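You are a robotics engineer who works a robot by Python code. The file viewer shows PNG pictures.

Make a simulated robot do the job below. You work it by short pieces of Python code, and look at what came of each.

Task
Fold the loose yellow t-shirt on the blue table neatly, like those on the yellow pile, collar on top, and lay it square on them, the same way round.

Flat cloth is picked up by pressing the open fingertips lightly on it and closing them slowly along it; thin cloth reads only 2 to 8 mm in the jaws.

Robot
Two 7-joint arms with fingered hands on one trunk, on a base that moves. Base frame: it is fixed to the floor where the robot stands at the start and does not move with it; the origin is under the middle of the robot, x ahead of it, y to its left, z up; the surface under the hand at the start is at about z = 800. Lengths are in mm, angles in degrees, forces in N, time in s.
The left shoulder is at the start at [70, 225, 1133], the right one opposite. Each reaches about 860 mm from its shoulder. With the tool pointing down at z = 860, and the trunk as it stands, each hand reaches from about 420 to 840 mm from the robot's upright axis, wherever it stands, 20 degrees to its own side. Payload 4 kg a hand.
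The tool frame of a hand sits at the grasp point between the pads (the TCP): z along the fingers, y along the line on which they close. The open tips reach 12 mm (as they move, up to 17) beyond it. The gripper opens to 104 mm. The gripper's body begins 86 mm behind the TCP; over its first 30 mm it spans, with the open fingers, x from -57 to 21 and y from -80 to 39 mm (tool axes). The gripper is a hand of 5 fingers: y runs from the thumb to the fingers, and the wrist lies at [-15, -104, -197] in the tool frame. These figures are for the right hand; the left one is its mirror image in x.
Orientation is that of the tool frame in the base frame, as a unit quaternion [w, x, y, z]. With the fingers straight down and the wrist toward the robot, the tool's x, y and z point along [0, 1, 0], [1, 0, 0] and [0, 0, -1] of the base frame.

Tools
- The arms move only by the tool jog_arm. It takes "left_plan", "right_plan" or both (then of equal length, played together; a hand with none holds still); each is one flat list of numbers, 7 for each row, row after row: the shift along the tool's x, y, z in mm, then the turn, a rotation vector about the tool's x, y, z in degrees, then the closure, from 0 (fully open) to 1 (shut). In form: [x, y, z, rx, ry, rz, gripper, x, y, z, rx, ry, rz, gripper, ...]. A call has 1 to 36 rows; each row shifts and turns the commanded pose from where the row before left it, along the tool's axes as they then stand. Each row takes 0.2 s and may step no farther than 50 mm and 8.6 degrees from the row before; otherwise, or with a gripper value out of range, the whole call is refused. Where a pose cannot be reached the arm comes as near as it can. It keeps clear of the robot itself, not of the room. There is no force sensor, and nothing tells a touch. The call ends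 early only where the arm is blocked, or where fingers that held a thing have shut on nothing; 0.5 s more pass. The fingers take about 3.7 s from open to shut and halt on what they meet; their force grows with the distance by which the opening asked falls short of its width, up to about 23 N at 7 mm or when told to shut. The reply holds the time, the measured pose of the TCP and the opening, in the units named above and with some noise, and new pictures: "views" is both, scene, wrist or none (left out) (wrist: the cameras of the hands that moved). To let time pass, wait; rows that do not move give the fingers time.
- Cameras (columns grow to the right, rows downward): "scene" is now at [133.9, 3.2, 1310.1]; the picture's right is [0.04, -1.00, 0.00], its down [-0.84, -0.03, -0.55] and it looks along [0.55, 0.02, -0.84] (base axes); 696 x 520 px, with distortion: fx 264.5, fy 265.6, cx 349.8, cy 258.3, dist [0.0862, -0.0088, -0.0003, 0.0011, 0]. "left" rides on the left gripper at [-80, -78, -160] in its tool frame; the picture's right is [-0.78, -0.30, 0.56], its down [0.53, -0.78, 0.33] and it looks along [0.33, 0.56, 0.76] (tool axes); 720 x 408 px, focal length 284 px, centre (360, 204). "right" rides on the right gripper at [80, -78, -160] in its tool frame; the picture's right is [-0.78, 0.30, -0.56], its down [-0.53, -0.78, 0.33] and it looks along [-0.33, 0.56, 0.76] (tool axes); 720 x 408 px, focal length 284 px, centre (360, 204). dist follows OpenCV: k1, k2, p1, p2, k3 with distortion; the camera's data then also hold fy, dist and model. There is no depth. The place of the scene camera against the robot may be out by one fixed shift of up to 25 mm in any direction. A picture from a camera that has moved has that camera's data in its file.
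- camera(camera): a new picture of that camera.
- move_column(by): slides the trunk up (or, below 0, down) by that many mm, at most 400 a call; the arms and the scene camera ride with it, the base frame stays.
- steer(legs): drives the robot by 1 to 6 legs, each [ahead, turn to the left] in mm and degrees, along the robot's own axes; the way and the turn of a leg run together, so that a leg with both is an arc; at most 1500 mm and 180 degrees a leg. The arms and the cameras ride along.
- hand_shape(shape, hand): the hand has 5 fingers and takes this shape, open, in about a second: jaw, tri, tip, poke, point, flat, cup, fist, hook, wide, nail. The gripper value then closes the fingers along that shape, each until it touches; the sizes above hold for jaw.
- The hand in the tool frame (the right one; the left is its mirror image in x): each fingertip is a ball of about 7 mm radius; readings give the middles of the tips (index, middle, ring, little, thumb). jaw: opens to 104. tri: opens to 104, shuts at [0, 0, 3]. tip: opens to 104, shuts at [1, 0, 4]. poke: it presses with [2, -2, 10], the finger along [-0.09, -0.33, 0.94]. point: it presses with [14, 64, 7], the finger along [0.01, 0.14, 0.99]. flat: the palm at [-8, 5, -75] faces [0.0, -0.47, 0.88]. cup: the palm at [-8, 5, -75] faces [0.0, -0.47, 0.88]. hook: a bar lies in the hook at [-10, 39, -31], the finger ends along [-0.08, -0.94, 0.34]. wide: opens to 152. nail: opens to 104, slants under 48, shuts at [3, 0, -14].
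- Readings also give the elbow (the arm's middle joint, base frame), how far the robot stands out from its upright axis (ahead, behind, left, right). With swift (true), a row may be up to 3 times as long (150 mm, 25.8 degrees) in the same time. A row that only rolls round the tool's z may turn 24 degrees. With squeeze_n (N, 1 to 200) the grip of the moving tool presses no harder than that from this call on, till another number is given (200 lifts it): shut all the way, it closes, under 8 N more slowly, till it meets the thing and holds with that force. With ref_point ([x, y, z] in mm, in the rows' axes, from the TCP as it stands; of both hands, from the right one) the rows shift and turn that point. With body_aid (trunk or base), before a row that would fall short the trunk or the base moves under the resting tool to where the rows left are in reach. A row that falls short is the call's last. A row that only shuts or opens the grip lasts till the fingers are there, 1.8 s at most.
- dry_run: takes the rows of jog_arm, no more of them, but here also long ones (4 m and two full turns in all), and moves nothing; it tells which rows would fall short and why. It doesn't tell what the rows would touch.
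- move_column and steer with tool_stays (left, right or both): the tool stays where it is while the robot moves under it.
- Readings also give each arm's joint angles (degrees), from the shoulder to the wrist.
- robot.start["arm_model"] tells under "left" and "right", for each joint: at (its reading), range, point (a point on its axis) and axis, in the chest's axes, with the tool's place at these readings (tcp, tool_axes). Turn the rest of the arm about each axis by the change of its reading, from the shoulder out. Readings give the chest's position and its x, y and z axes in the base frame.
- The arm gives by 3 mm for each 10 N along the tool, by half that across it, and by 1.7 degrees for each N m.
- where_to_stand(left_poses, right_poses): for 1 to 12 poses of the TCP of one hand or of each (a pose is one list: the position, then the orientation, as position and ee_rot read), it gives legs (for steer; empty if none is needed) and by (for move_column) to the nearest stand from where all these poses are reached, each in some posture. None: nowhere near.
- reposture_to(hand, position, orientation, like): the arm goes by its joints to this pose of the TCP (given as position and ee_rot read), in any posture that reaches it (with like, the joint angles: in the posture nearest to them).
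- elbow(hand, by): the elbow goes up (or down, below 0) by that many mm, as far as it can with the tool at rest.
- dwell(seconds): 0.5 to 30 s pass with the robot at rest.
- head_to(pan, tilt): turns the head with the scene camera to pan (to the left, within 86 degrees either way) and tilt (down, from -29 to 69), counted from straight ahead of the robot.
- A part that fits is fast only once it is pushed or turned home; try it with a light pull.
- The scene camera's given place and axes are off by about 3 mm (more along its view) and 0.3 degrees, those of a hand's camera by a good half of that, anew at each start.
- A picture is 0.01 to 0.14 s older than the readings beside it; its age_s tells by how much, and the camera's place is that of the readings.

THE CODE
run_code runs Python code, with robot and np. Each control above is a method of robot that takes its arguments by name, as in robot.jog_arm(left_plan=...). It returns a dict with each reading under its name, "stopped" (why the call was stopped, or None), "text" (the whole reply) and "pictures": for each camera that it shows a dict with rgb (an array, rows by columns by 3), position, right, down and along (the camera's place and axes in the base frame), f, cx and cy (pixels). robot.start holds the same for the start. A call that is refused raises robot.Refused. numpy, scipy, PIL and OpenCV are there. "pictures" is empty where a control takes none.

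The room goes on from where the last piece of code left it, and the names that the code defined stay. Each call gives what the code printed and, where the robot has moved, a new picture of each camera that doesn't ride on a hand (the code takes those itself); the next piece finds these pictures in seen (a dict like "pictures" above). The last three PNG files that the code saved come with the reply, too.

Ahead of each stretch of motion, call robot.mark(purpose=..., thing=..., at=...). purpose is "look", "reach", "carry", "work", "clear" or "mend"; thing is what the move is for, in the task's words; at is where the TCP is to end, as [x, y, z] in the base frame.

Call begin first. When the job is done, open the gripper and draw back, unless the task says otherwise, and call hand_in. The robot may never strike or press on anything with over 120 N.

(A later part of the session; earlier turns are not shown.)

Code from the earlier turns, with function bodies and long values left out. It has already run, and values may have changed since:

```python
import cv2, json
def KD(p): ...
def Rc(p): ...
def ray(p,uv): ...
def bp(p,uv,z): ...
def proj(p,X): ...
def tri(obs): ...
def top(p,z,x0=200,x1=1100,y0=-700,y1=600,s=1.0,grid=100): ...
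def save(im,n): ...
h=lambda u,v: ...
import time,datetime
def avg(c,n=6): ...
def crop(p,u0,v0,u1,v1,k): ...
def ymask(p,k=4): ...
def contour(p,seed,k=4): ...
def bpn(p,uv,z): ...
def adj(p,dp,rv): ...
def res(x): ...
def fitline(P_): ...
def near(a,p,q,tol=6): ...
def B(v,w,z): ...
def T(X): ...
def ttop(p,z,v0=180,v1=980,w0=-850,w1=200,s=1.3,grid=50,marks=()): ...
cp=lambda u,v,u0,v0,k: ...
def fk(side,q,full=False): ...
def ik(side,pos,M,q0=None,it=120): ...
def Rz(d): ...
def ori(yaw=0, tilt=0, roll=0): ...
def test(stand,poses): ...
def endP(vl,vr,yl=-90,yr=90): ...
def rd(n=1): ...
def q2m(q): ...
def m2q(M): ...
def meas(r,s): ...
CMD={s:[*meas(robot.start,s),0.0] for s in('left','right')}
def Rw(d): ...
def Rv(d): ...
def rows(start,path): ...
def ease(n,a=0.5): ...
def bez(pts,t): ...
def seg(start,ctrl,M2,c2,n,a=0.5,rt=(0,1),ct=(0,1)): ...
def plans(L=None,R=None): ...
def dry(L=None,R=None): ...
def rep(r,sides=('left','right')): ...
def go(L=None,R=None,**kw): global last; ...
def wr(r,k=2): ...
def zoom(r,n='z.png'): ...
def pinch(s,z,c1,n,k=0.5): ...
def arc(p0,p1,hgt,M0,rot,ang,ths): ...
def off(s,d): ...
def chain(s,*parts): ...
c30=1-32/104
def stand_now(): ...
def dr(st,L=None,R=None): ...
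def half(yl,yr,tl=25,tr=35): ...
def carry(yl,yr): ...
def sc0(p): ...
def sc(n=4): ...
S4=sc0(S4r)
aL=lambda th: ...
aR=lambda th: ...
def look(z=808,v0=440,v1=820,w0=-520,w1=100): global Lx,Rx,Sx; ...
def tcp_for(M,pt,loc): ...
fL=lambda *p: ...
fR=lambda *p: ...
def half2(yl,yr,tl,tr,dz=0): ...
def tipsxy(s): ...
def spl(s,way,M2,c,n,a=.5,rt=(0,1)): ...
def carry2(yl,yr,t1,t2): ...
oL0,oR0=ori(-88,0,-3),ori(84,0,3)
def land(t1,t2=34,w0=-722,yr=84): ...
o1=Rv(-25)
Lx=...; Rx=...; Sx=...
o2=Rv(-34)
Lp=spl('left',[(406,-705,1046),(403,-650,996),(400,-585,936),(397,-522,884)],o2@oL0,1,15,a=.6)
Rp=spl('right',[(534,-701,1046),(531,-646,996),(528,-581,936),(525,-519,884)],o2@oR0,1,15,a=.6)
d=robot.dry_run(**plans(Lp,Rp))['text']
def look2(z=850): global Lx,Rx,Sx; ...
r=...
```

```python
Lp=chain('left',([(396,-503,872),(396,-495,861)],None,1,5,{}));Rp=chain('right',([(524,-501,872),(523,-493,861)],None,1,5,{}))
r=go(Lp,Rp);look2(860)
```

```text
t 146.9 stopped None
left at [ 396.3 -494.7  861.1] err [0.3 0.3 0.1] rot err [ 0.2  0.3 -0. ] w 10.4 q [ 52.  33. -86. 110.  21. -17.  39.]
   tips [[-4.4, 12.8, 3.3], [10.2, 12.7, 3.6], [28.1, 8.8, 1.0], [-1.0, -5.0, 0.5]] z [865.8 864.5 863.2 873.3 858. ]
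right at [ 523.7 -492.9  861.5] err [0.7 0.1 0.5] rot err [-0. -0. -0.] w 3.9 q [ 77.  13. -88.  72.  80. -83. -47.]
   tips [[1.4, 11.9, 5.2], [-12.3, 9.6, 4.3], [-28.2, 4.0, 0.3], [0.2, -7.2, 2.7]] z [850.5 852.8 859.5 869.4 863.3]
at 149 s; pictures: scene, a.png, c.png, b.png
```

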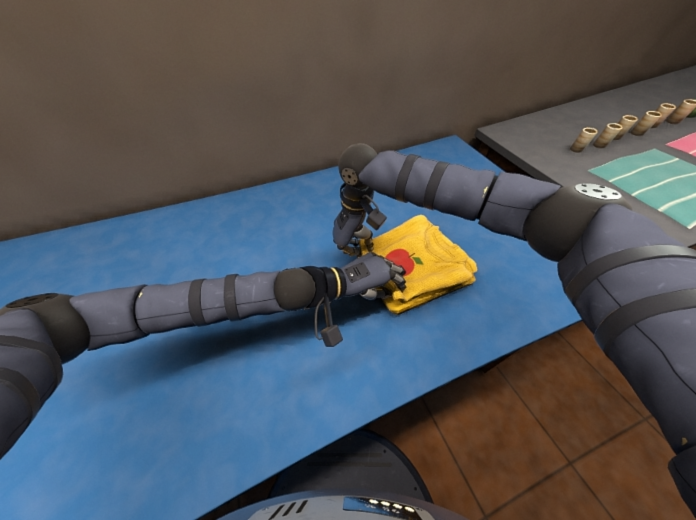

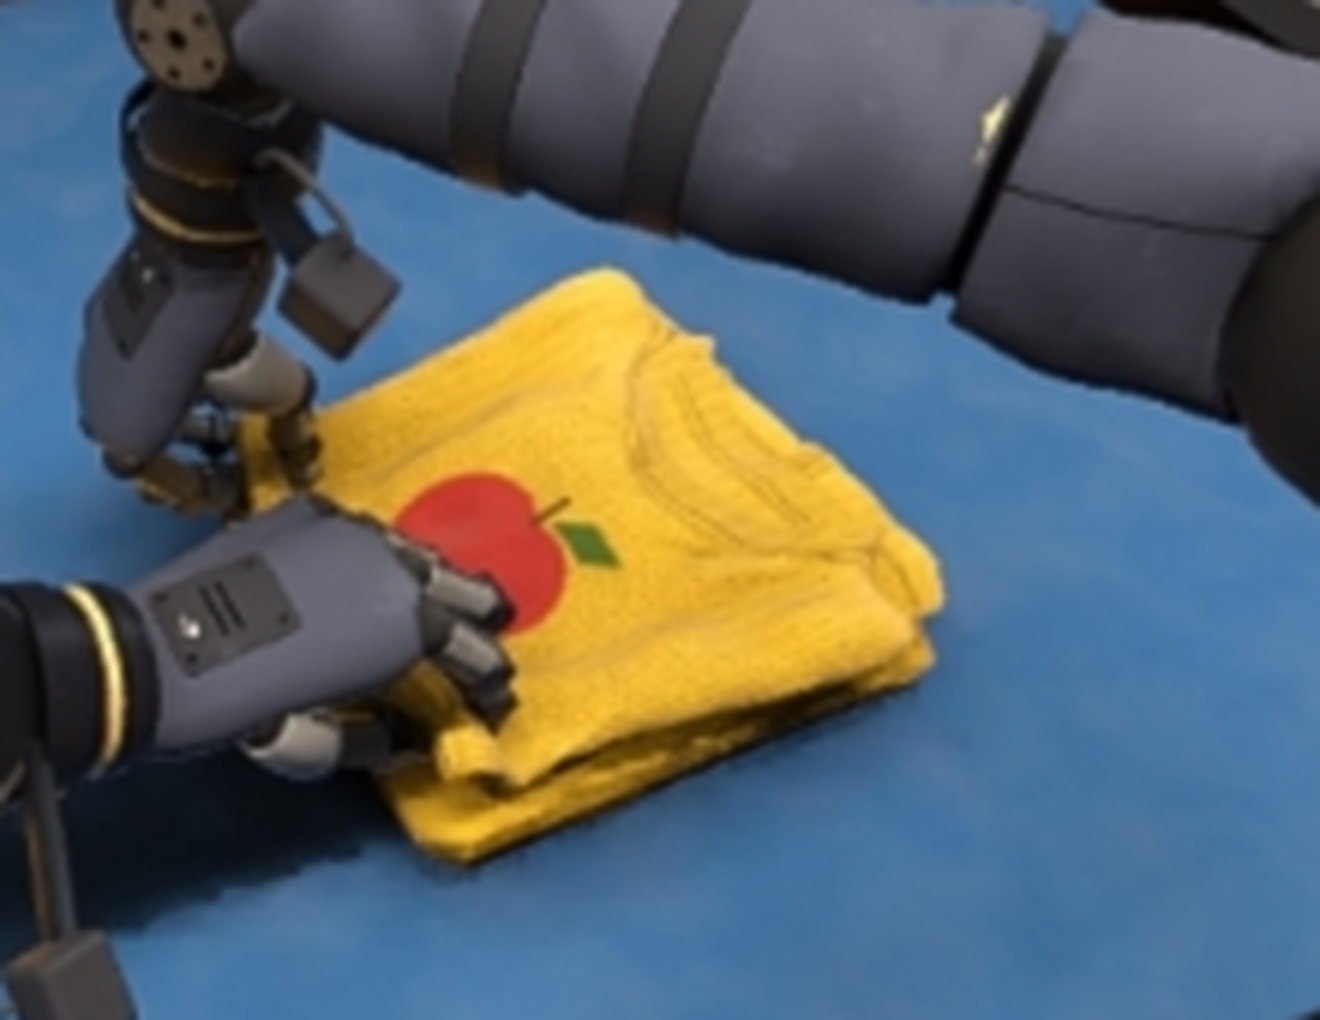

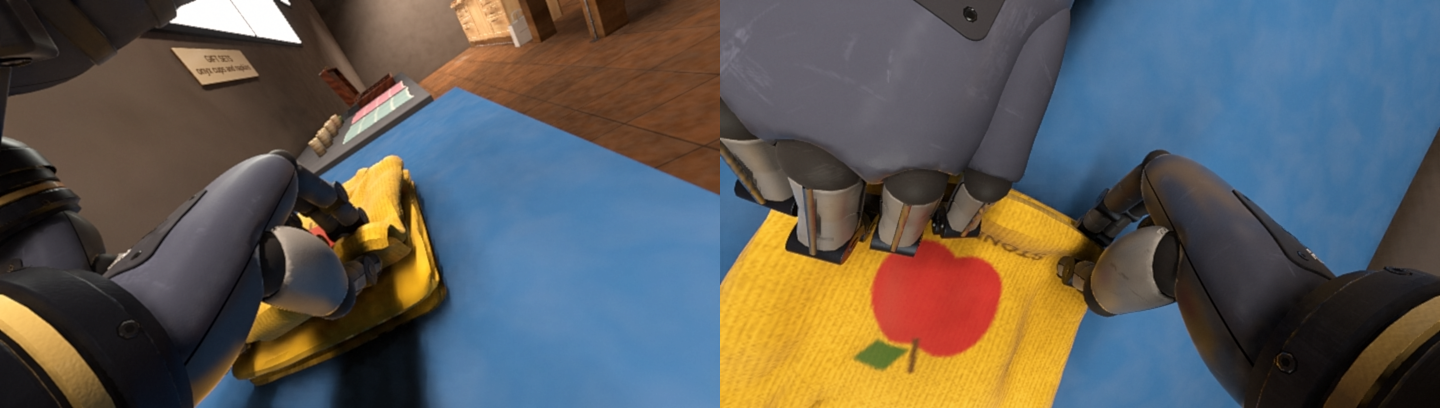

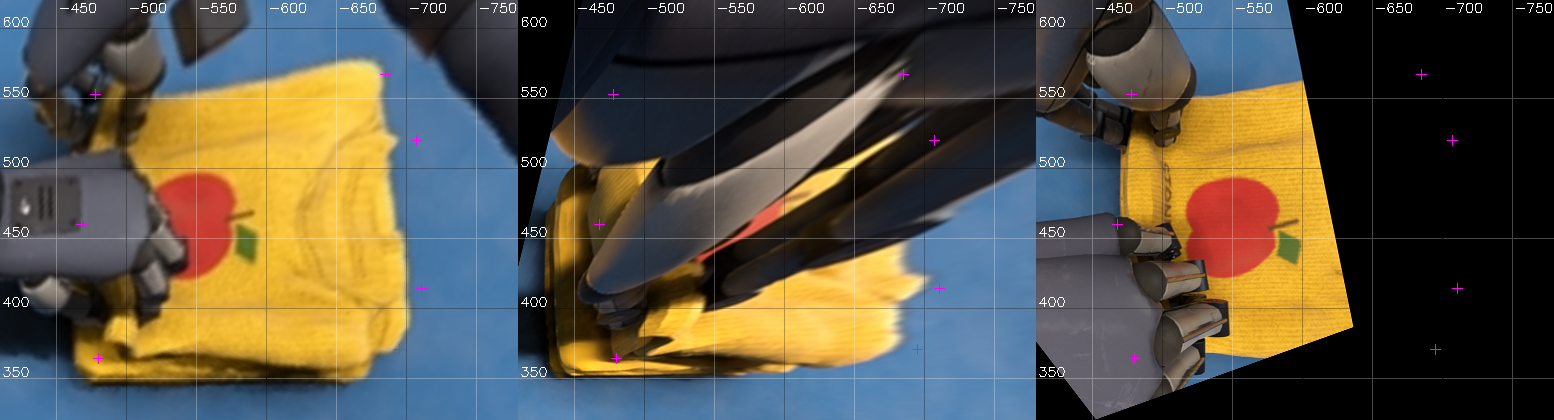

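```python
Lp=chain('left',([(396,-494,862)],None,c30,6,{}),([(395,-452,860)],Rv(-28)@oL0,c30,5,dict(a=0)),([(393,-425,862),(392,-425,895),(392,-440,935)],Rv(-8)@ori(-75),c30,7,dict(a=.3)))
Rp=chain('right',([(523,-492,862)],None,c30,6,{}),([(522,-450,860)],Rv(-28)@oR0,c30,5,dict(a=0)),([(525,-425,862),(535,-430,900),(560,-500,945)],ori(70),c30,7,dict(a=.3)))
robot.mark(purpose='clear',thing='folded yellow t-shirt on the yellow pile',at=B(560,-500,945).tolist())
d=robot.dry_run(**plans(Lp,Rp))['text'];print(d[:300])
if d.startswith('every'):
    r=go(Lp,Rp);look2(858)
```

```text
every row is in reach
left fingertips at the last pose, as now bent (base frame): [[546.0, -245.0, 933.0], [557.0, -235.0, 934.0], [568.0, -220.0, 935.0], [579.0, -210.0, 947.0], [538.0, -228.0, 935.0]]
right fingertips at the last pose, as now bent (base frame): [[717.0, -203.0, 940.0], [731.0, -20
t 154.6 stopped None
left at [ 392.8 -438.9  935.4] err [0.8 1.1 0.4] rot err [-0.3  0.  -0.1] w 29.7 q [ 74.  31. -87. 126.  44. -60.  51.]
   tips [[-6.2, 22.4, 3.5], [10.8, 22.5, 4.9], [28.3, 24.2, 0.0], [0.1, -23.8, 3.5]] z [935.3 933.3 937.7 948.9 928.6]
right at [ 561.5 -499.2  945.2] err [1.5 0.8 0.2] rot err [ 0.1 -0.4 -0.3] w 31.1 q [ 74.  22. -68.  69.  99. -75. -53.]
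   tips [[6.5, 23.0, 4.1], [-11.0, 22.8, 4.1], [-26.3, 23.1, -0.6], [0.6, -23.6, 3.5]] z [941.1 941.3 946.  957.6 941.6]
at 155 s; pictures: scene, a.png, c.png, b.png
```

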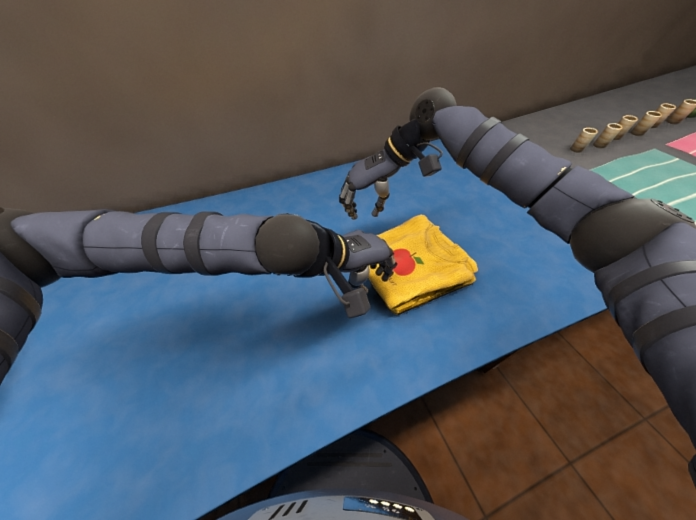

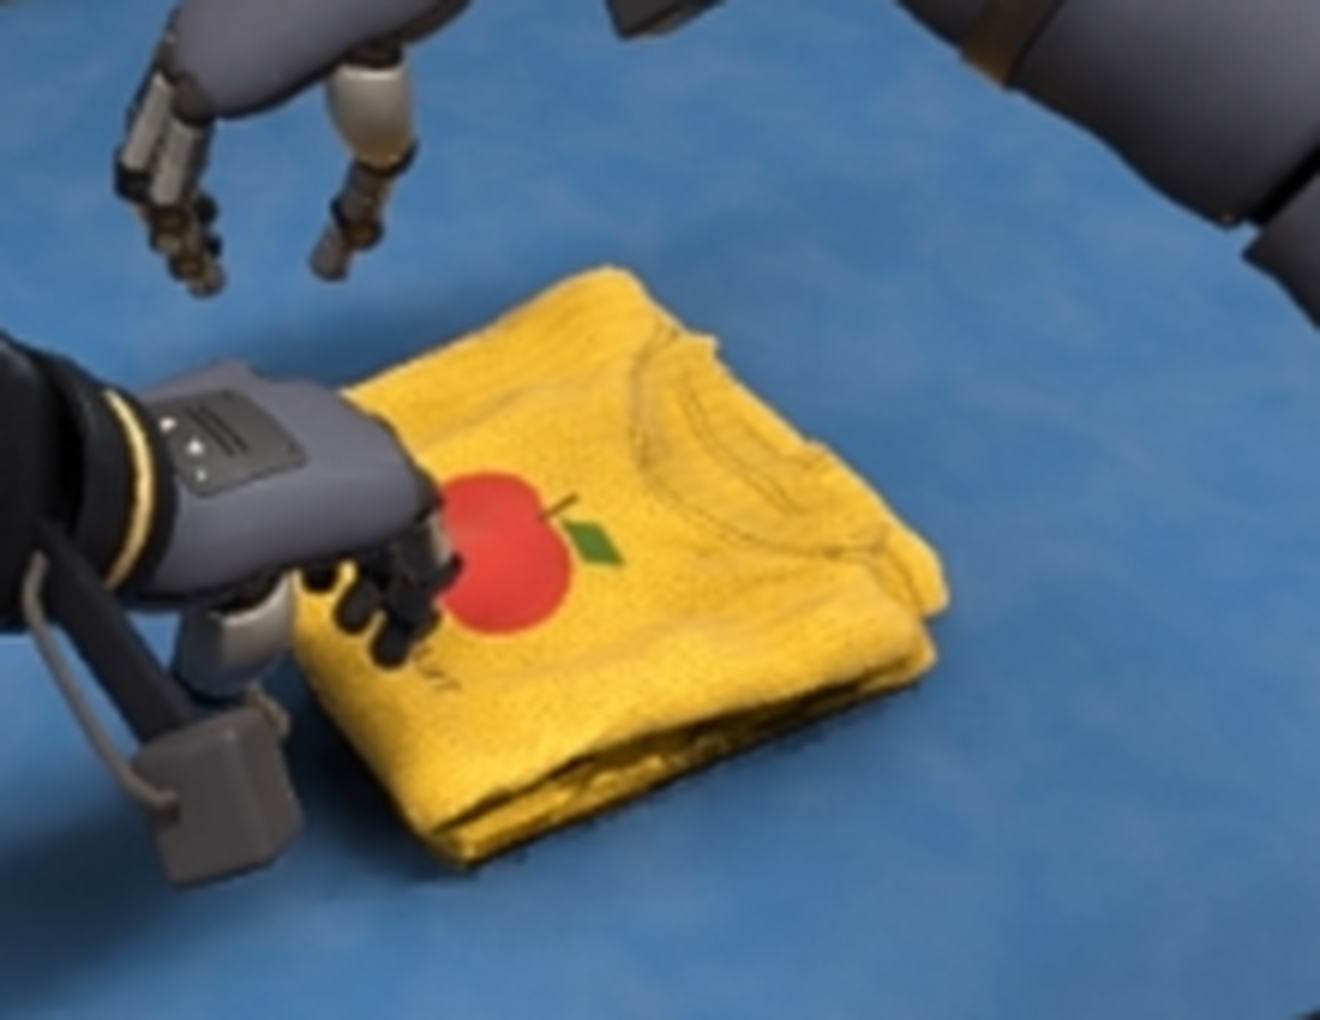

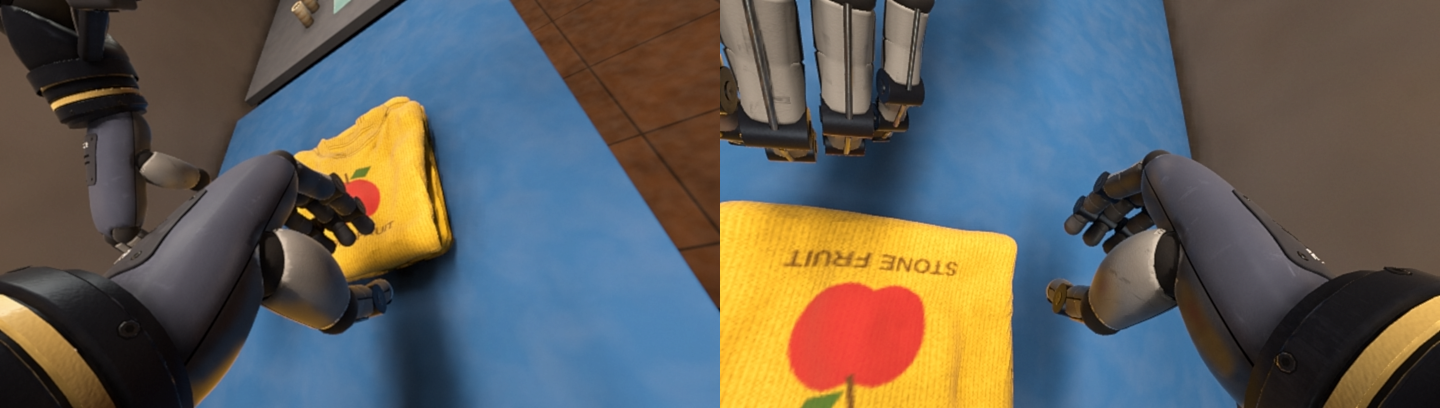

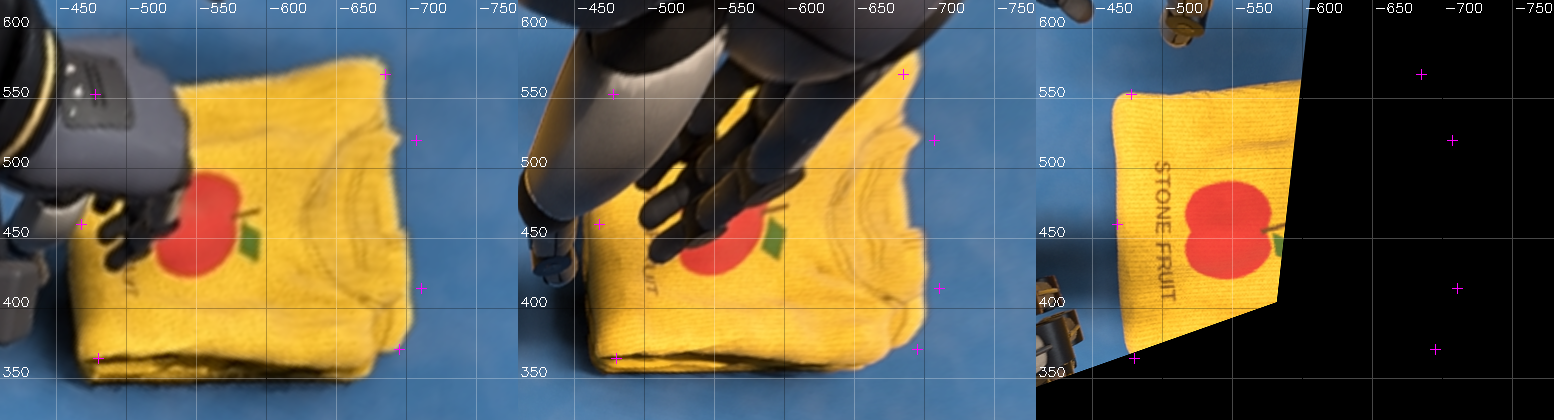

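```python
Lp=chain('left',([(400,-350,975),(430,-240,985)],ori(-45),c30,11,{}))
Rp=chain('right',([(540,-640,975),(470,-790,945)],ori(45),c30,11,{}))
robot.mark(purpose='look',thing='collar end of the folded yellow t-shirt',at=B(470,-790,945).tolist())
d=robot.dry_run(**plans(Lp,Rp))['text'];print(d[:300])
if d.startswith('every'):
    r=go(Lp,Rp);look2(858);Rx=avg('right',5);save(cv2.resize(Rx['rgb'][40:408,0:400],None,fx=3,fy=3,interpolation=cv2.INTER_CUBIC),'c.png')
```

```text
left hand would fall short: row 8, 9, 10 (row 8: joint 4 at its end (1 is at the shoulder); short by 23.0 mm and 3.0 degrees; the last pose is in reach with the trunk moved by -150.0 mm; with body_aid the robot looks for a place from which the rows are in reach)
left fingertips at the last pose, as
at 155 s; pictures: scene
```

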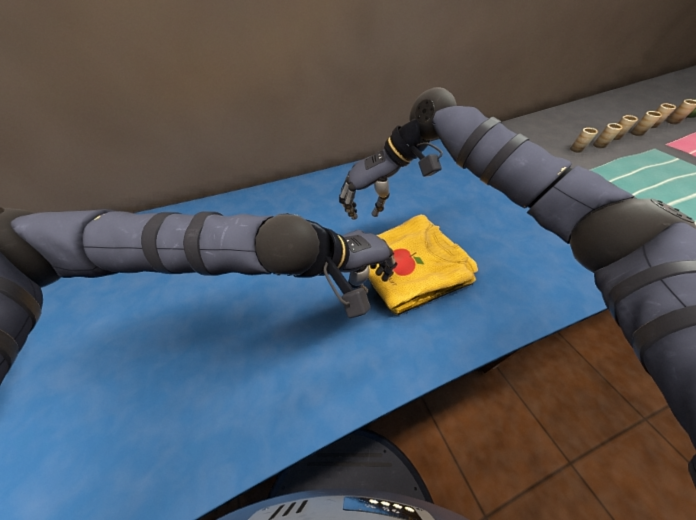

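```python
Lp=chain('left',([(430,-380,965),(510,-300,965)],ori(-55),c30,11,{}))
d=robot.dry_run(**plans(Lp,Rp))['text'];print(d[:300])
if d.startswith('every'):
    r=go(Lp,Rp);look2(858);Rx=avg('right',5);save(cv2.resize(Rx['rgb'][40:408,0:400],None,fx=3,fy=3,interpolation=cv2.INTER_CUBIC),'c.png')
```

```text
every row is in reach
left fingertips at the last pose, as now bent (base frame): [[606.0, -71.0, 961.0], [615.0, -57.0, 961.0], [624.0, -42.0, 965.0], [633.0, -31.0, 977.0], [568.0, -43.0, 962.0]]
right fingertips at the last pose, as now bent (base frame): [[763.0, -492.0, 942.0], [779.0, -497.0, 
t 157.3 stopped None
left at [ 510.8 -299.6  965.2] err [0.8 0.4 0.2] rot err [-0.1 -0.   0. ] w 29.7 q [ 80.  55. -83. 128.  59. -65.  46.]
   tips [[-6.2, 22.4, 3.5], [10.8, 22.5, 4.9], [28.3, 24.2, 0.0], [0.1, -23.8, 3.5]] z [961.7 960.3 965.2 976.8 961.7]
right at [ 469.7 -789.8  945.7] err [-0.3  0.2  0.7] rot err [-0.1 -0.1 -0. ] w 31.1 q [ 71.  49. -61.  60. 104. -78. -63.]
   tips [[6.5, 23.0, 4.1], [-11.0, 22.8, 4.1], [-26.3, 23.1, -0.6], [0.6, -23.6, 3.5]] z [941.6 941.6 946.4 957.8 942.2]
at 157 s; pictures: scene, a.png, b.png, c.png
```

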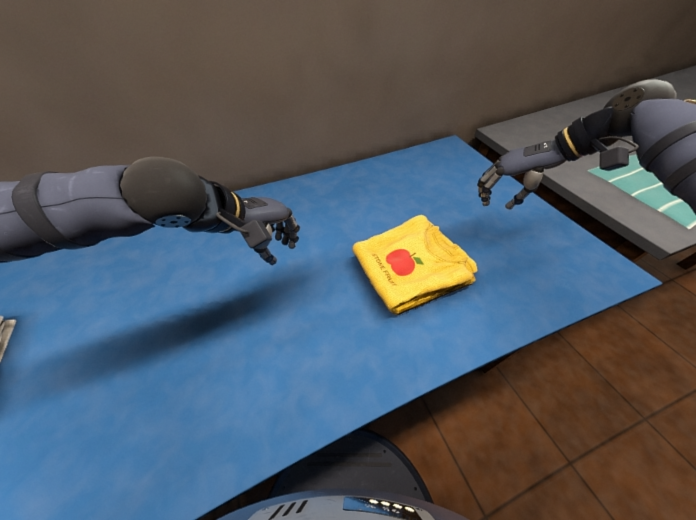

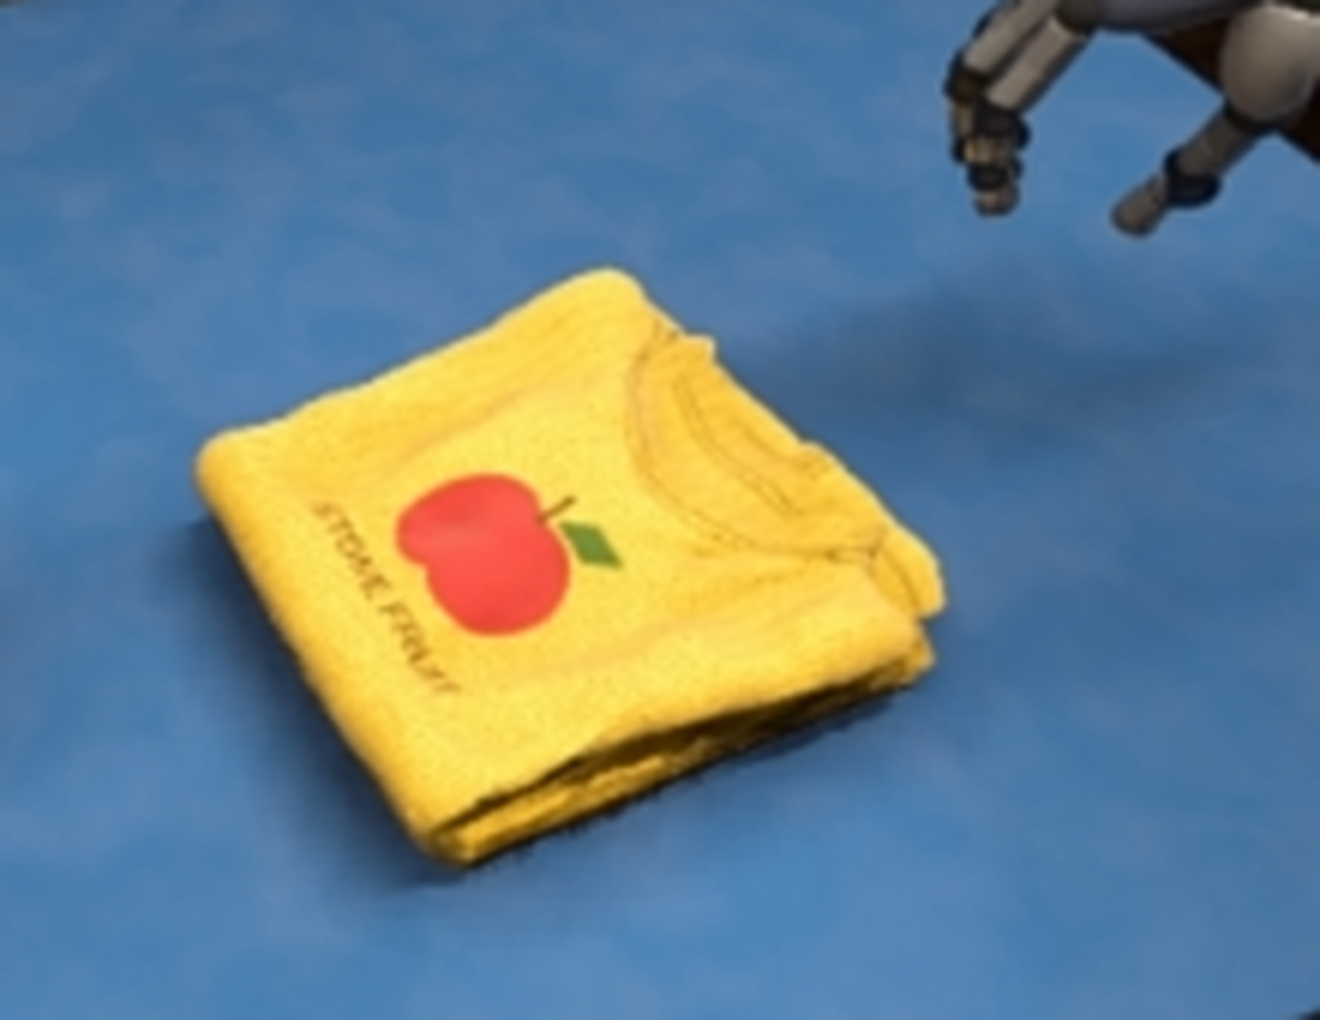

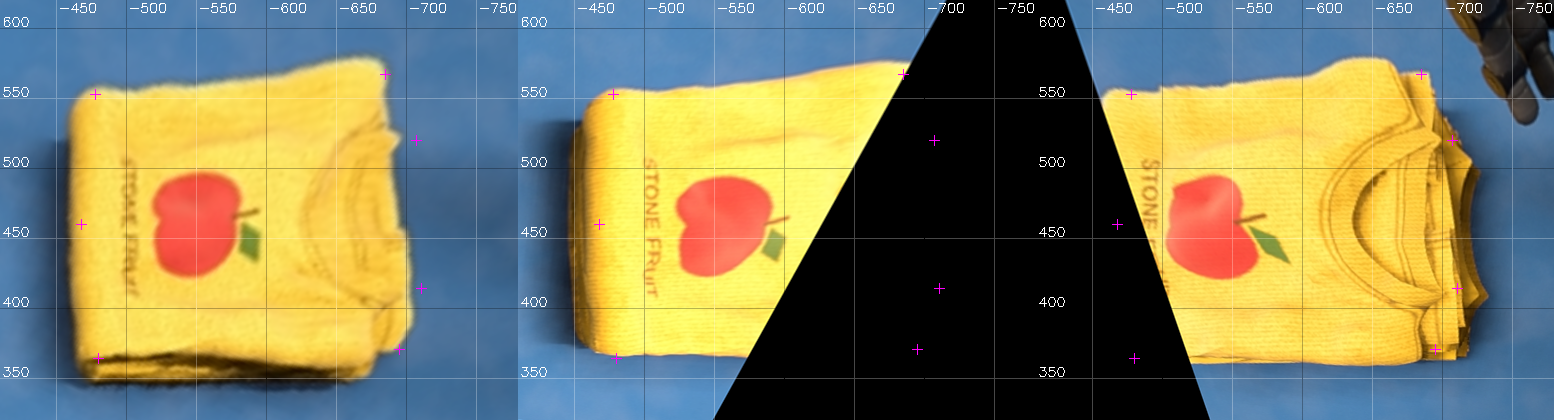

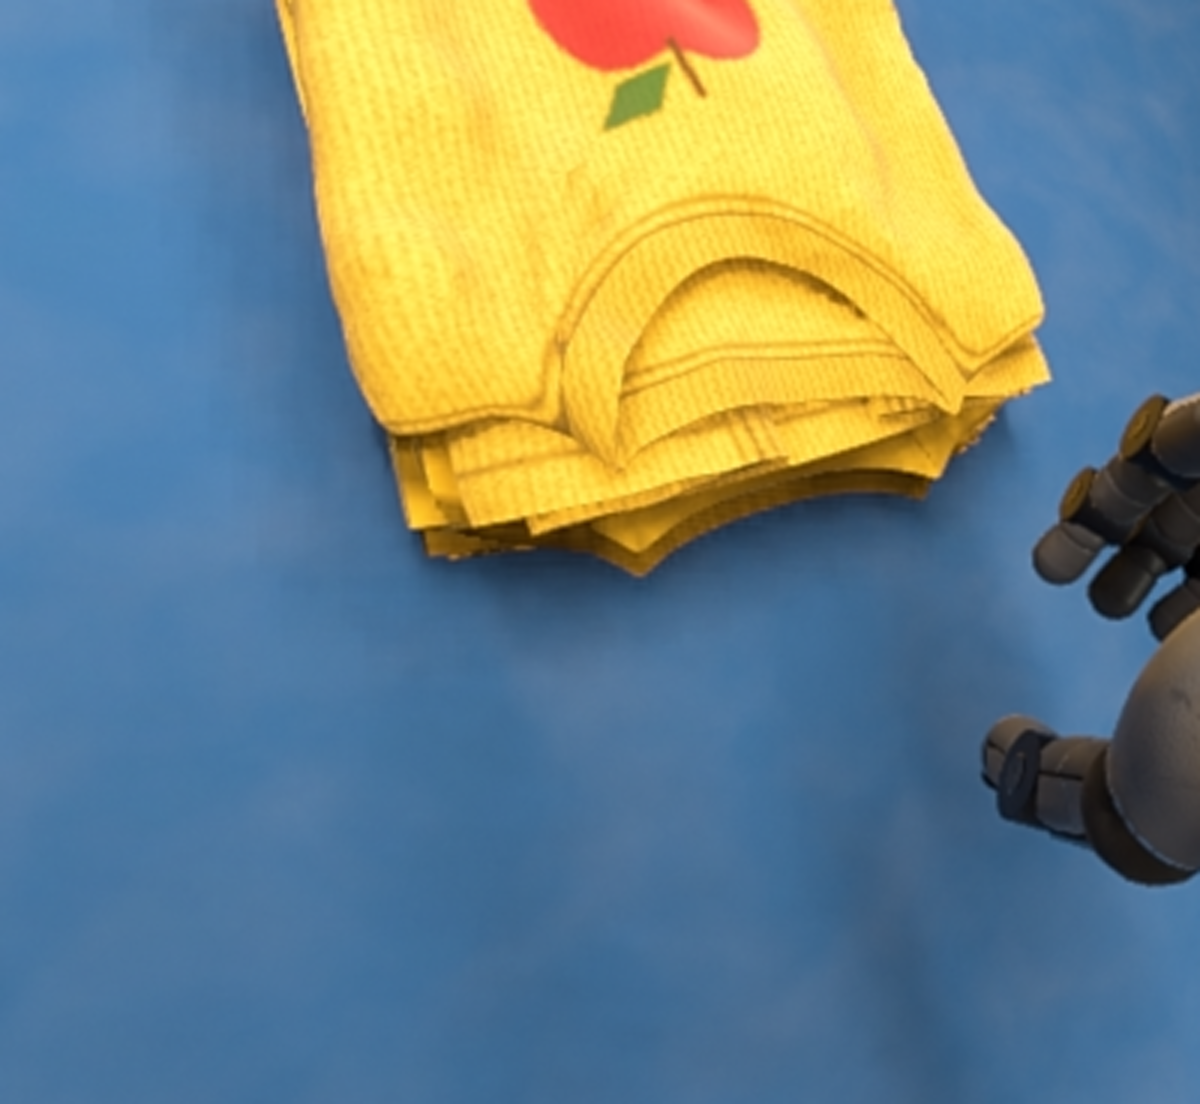

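```python
Sx=sc(8);Lx=avg('left',5)
def feats(p):
    k=4;im=cv2.resize(p['rgb'],None,fx=k,fy=k,interpolation=cv2.INTER_CUBIC).astype(float)
    c=proj(p,B(460,-565,865));yy,xx=np.mgrid[:im.shape[0],:im.shape[1]];roi=np.hypot(xx/k-c[0],yy/k-c[1])<70
    R_,G,B_=im[...,0],im[...,1],im[...,2]
    o={}
    for n,m in(('apple',(R_>150)&(G<0.5*R_)&(B_<0.5*R_)),('leaf',(G>R_*1.05)&(G>B_*1.4))):
        m=(m&roi).astype(np.uint8);nl,lab,stt,cen=cv2.connectedComponentsWithStats(m)
        if nl>1:o[n]=(cen[1+np.argmax(stt[1:,4])]+.5)/k-.5
    return o
F=[feats(p) for p in(Sx,Lx,Rx)]
for n in('apple','leaf'):
    X,e=tri([(p,f[n]) for p,f in zip((Sx,Lx,Rx),F) if n in f]);print(n,T(X).round(1),e)
rr=lambda u,v:cp(u,v,0,40,3)
for nm,s_,r_ in[('far collar tip',(712,340),(958,413)),('front collar low',(640,480),(715,197)),('far shoulder',(640,285),(1043,320)),('near shoulder',(920,625),(390,432)),('near hem corner',(945,605),(472,527)),('near flap corner',(812,442),(788,462))]:
    X,e=tri([(Sx,cp(*s_,320,170,6)),(Rx,rr(*r_))]);print(nm,T(X).round(1),e)
save(cv2.resize(Lx['rgb'][0:260,250:560],None,fx=4,fy=4,interpolation=cv2.INTER_CUBIC),'a.png')
save(np.hstack([crop(S4,450,235,650,370,4),crop(Sx,330,195,500,330,4)]),'b.png')
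```

```text
apple [ 452.7 -543.7  866.7] [1.2, 3.3, 4.4]
leaf [ 443.  -583.4  865.7] [0.4, 0.5, 0.2]
far collar tip [ 523.7 -697.9  854.9] [0.3, 0.3]
front collar low [ 459.3 -618.1  866. ] [2.5, 2.5]
far shoulder [ 553.8 -674.5  875.9] [4.4, 4.4]
near shoulder [ 366.1 -682.   854.1] [2.2, 2.2]
near hem corner [ 376.9 -706.3  841.2] [0.5, 0.5]
near flap corner [ 460.6 -704.7  849.9] [0.4, 0.4]
at 157 s; pictures: a.png, b.png
```

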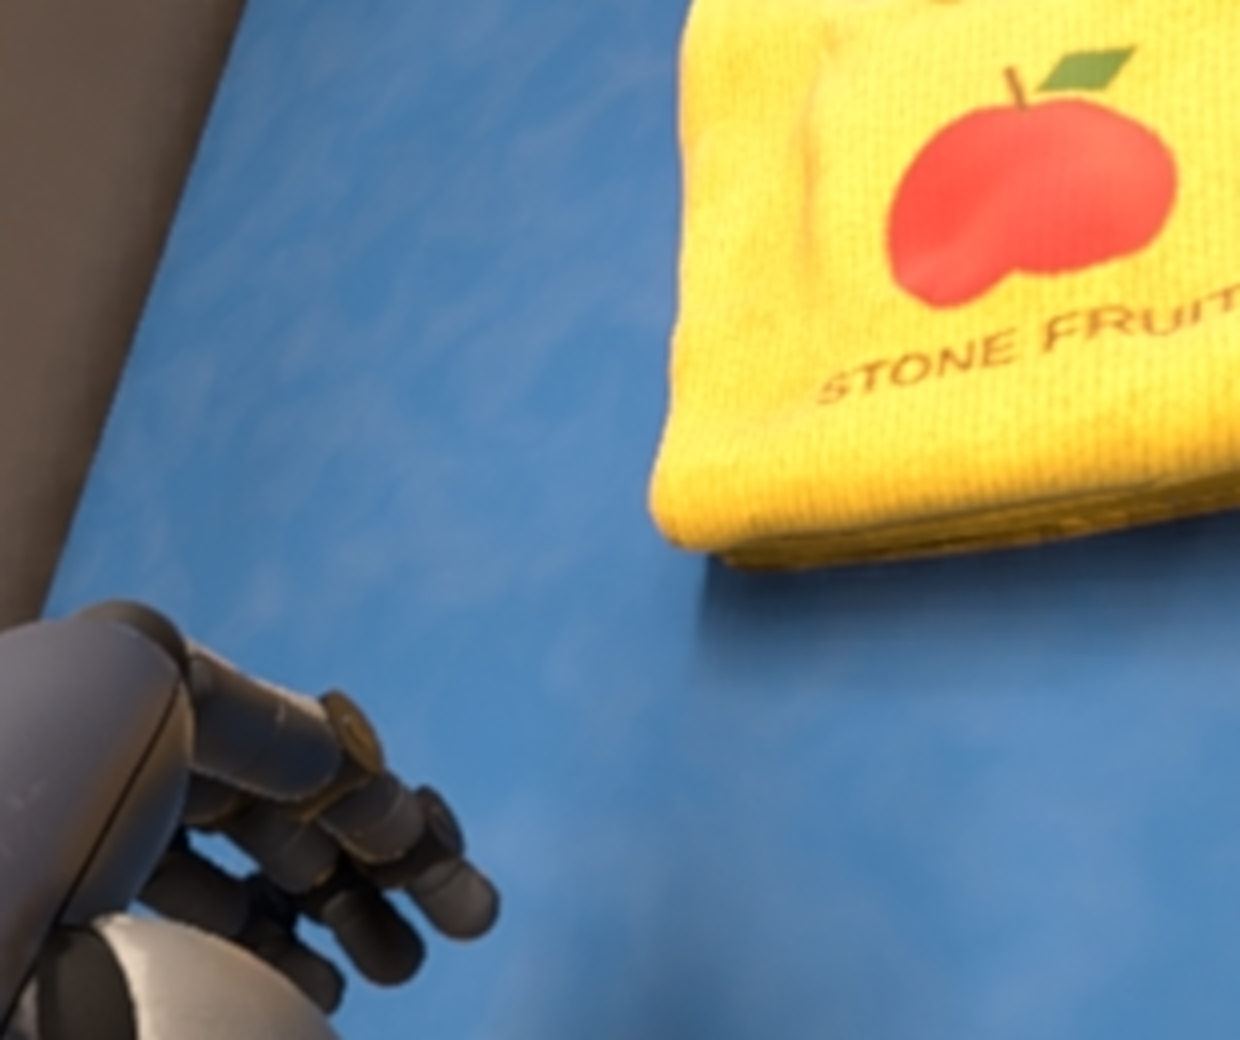

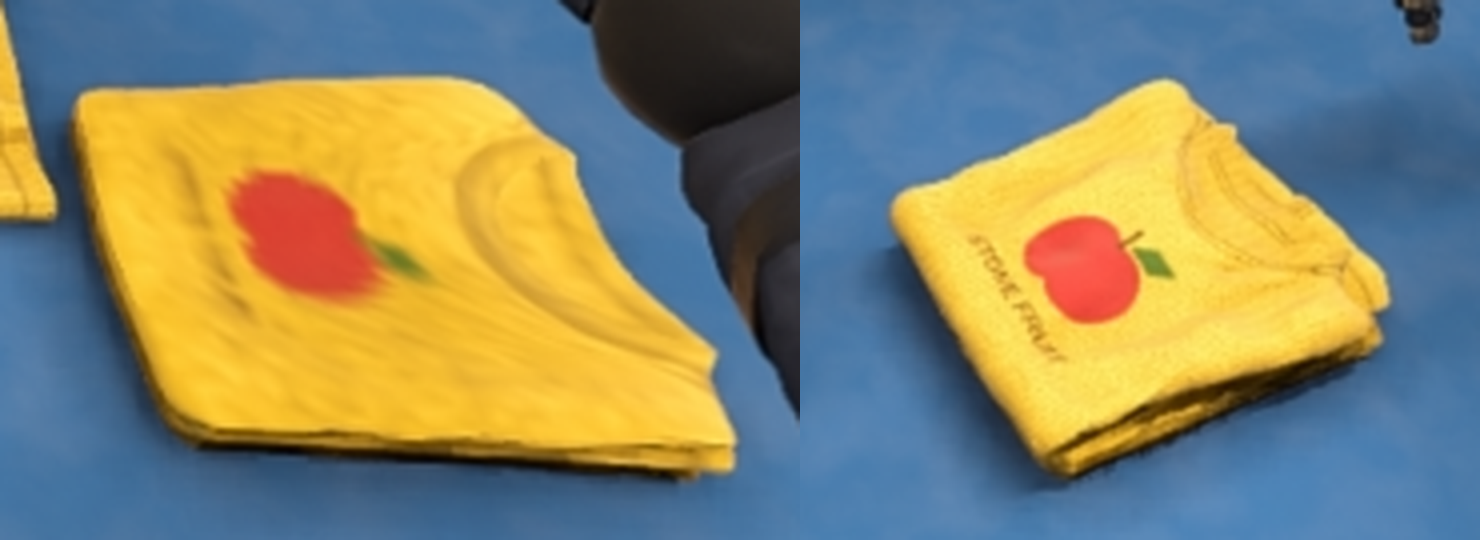

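```python
Lp=chain('left',([(530,-255,1010)],ori(-50),0,13,{}))
Rp=chain('right',([(410,-800,1010)],ori(20),0,13,{}))
robot.mark(purpose='clear',thing='folded yellow t-shirt on the yellow pile',at=B(410,-800,1010).tolist())
d=robot.dry_run(**plans(Lp,Rp))['text'];print(d[:200])
if d.startswith('every'):
    r=go(Lp,Rp);Sx=sc(5);Rx=avg('right',3)
    out=[(364,-480),(371,-695),(414,-711),(520,-707),(567,-685),(553,-478),(460,-468)]
    save(np.hstack([ttop(p,856,320,620,-780,-410,2,marks=out) for p in(Sx,Rx)]),'b.png');save(crop(Sx,320,170,540,340,5),'a.png')
```

```text
every row is in reach
left fingertips at the last pose, as now bent (base frame): [[606.0, -20.0, 1006.0], [614.0, -5.0, 1006.0], [622.0, 10.0, 1010.0], [629.0, 22.0, 1022.0], [566.0, 5.0, 1007.0]]
ri
t 160.3 stopped None
left at [ 530.5 -254.4 1010.3] err [0.5 0.6 0.3] rot err [-0.2  0.1 -0.1] w 103.9 q [ 84.  63. -78. 129.  68. -68.  43.]
   tips [[-6.1, 58.3, 3.0], [11.3, 59.1, 4.3], [28.6, 59.2, 0.1], [-0.7, -58.8, 2.0]] z [1007.5 1006.1 1010.2 1029.5 1008.2]
right at [ 410.4 -799.2 1011. ] err [0.4 0.8 1. ] rot err [-0.2 -0.1 -0.1] w 103.9 q [ 70.  67. -58.  86.  98. -70. -28.]
   tips [[5.6, 59.0, 2.8], [-12.4, 58.6, 4.2], [-27.7, 59.7, -0.1], [-0.2, -59.1, 2.2]] z [1008.2 1006.8 1011.2 1028.1 1008.8]
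at 160 s; pictures: scene, b.png, a.png
```

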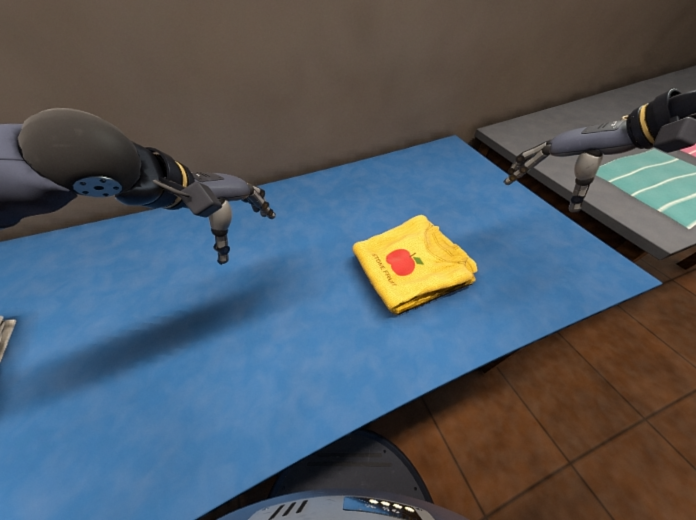

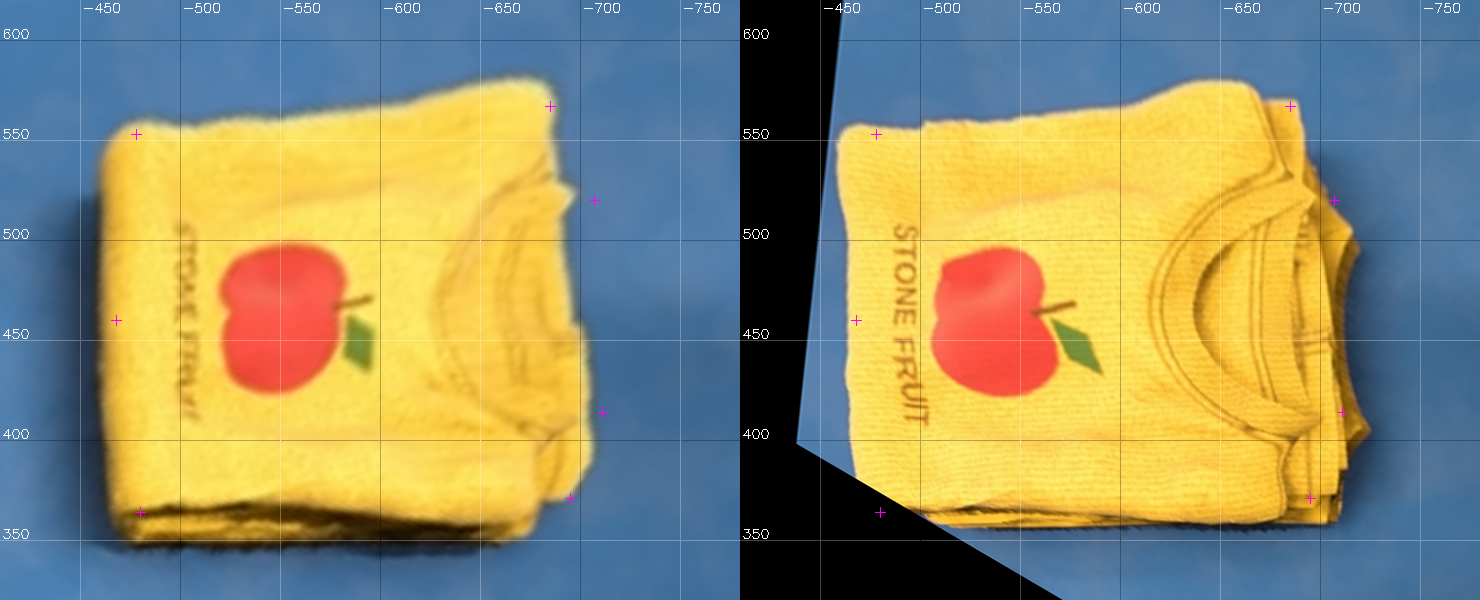

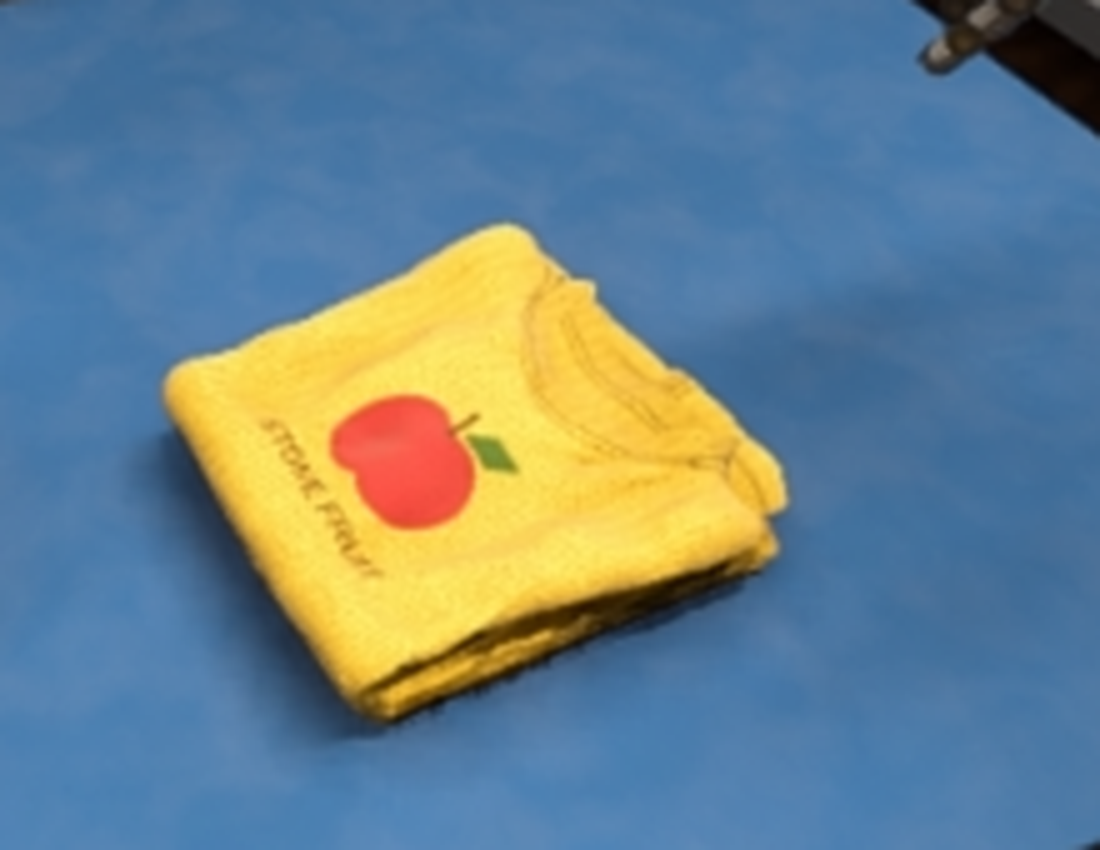

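Request:
hand_in()

```text
Handed in.
```

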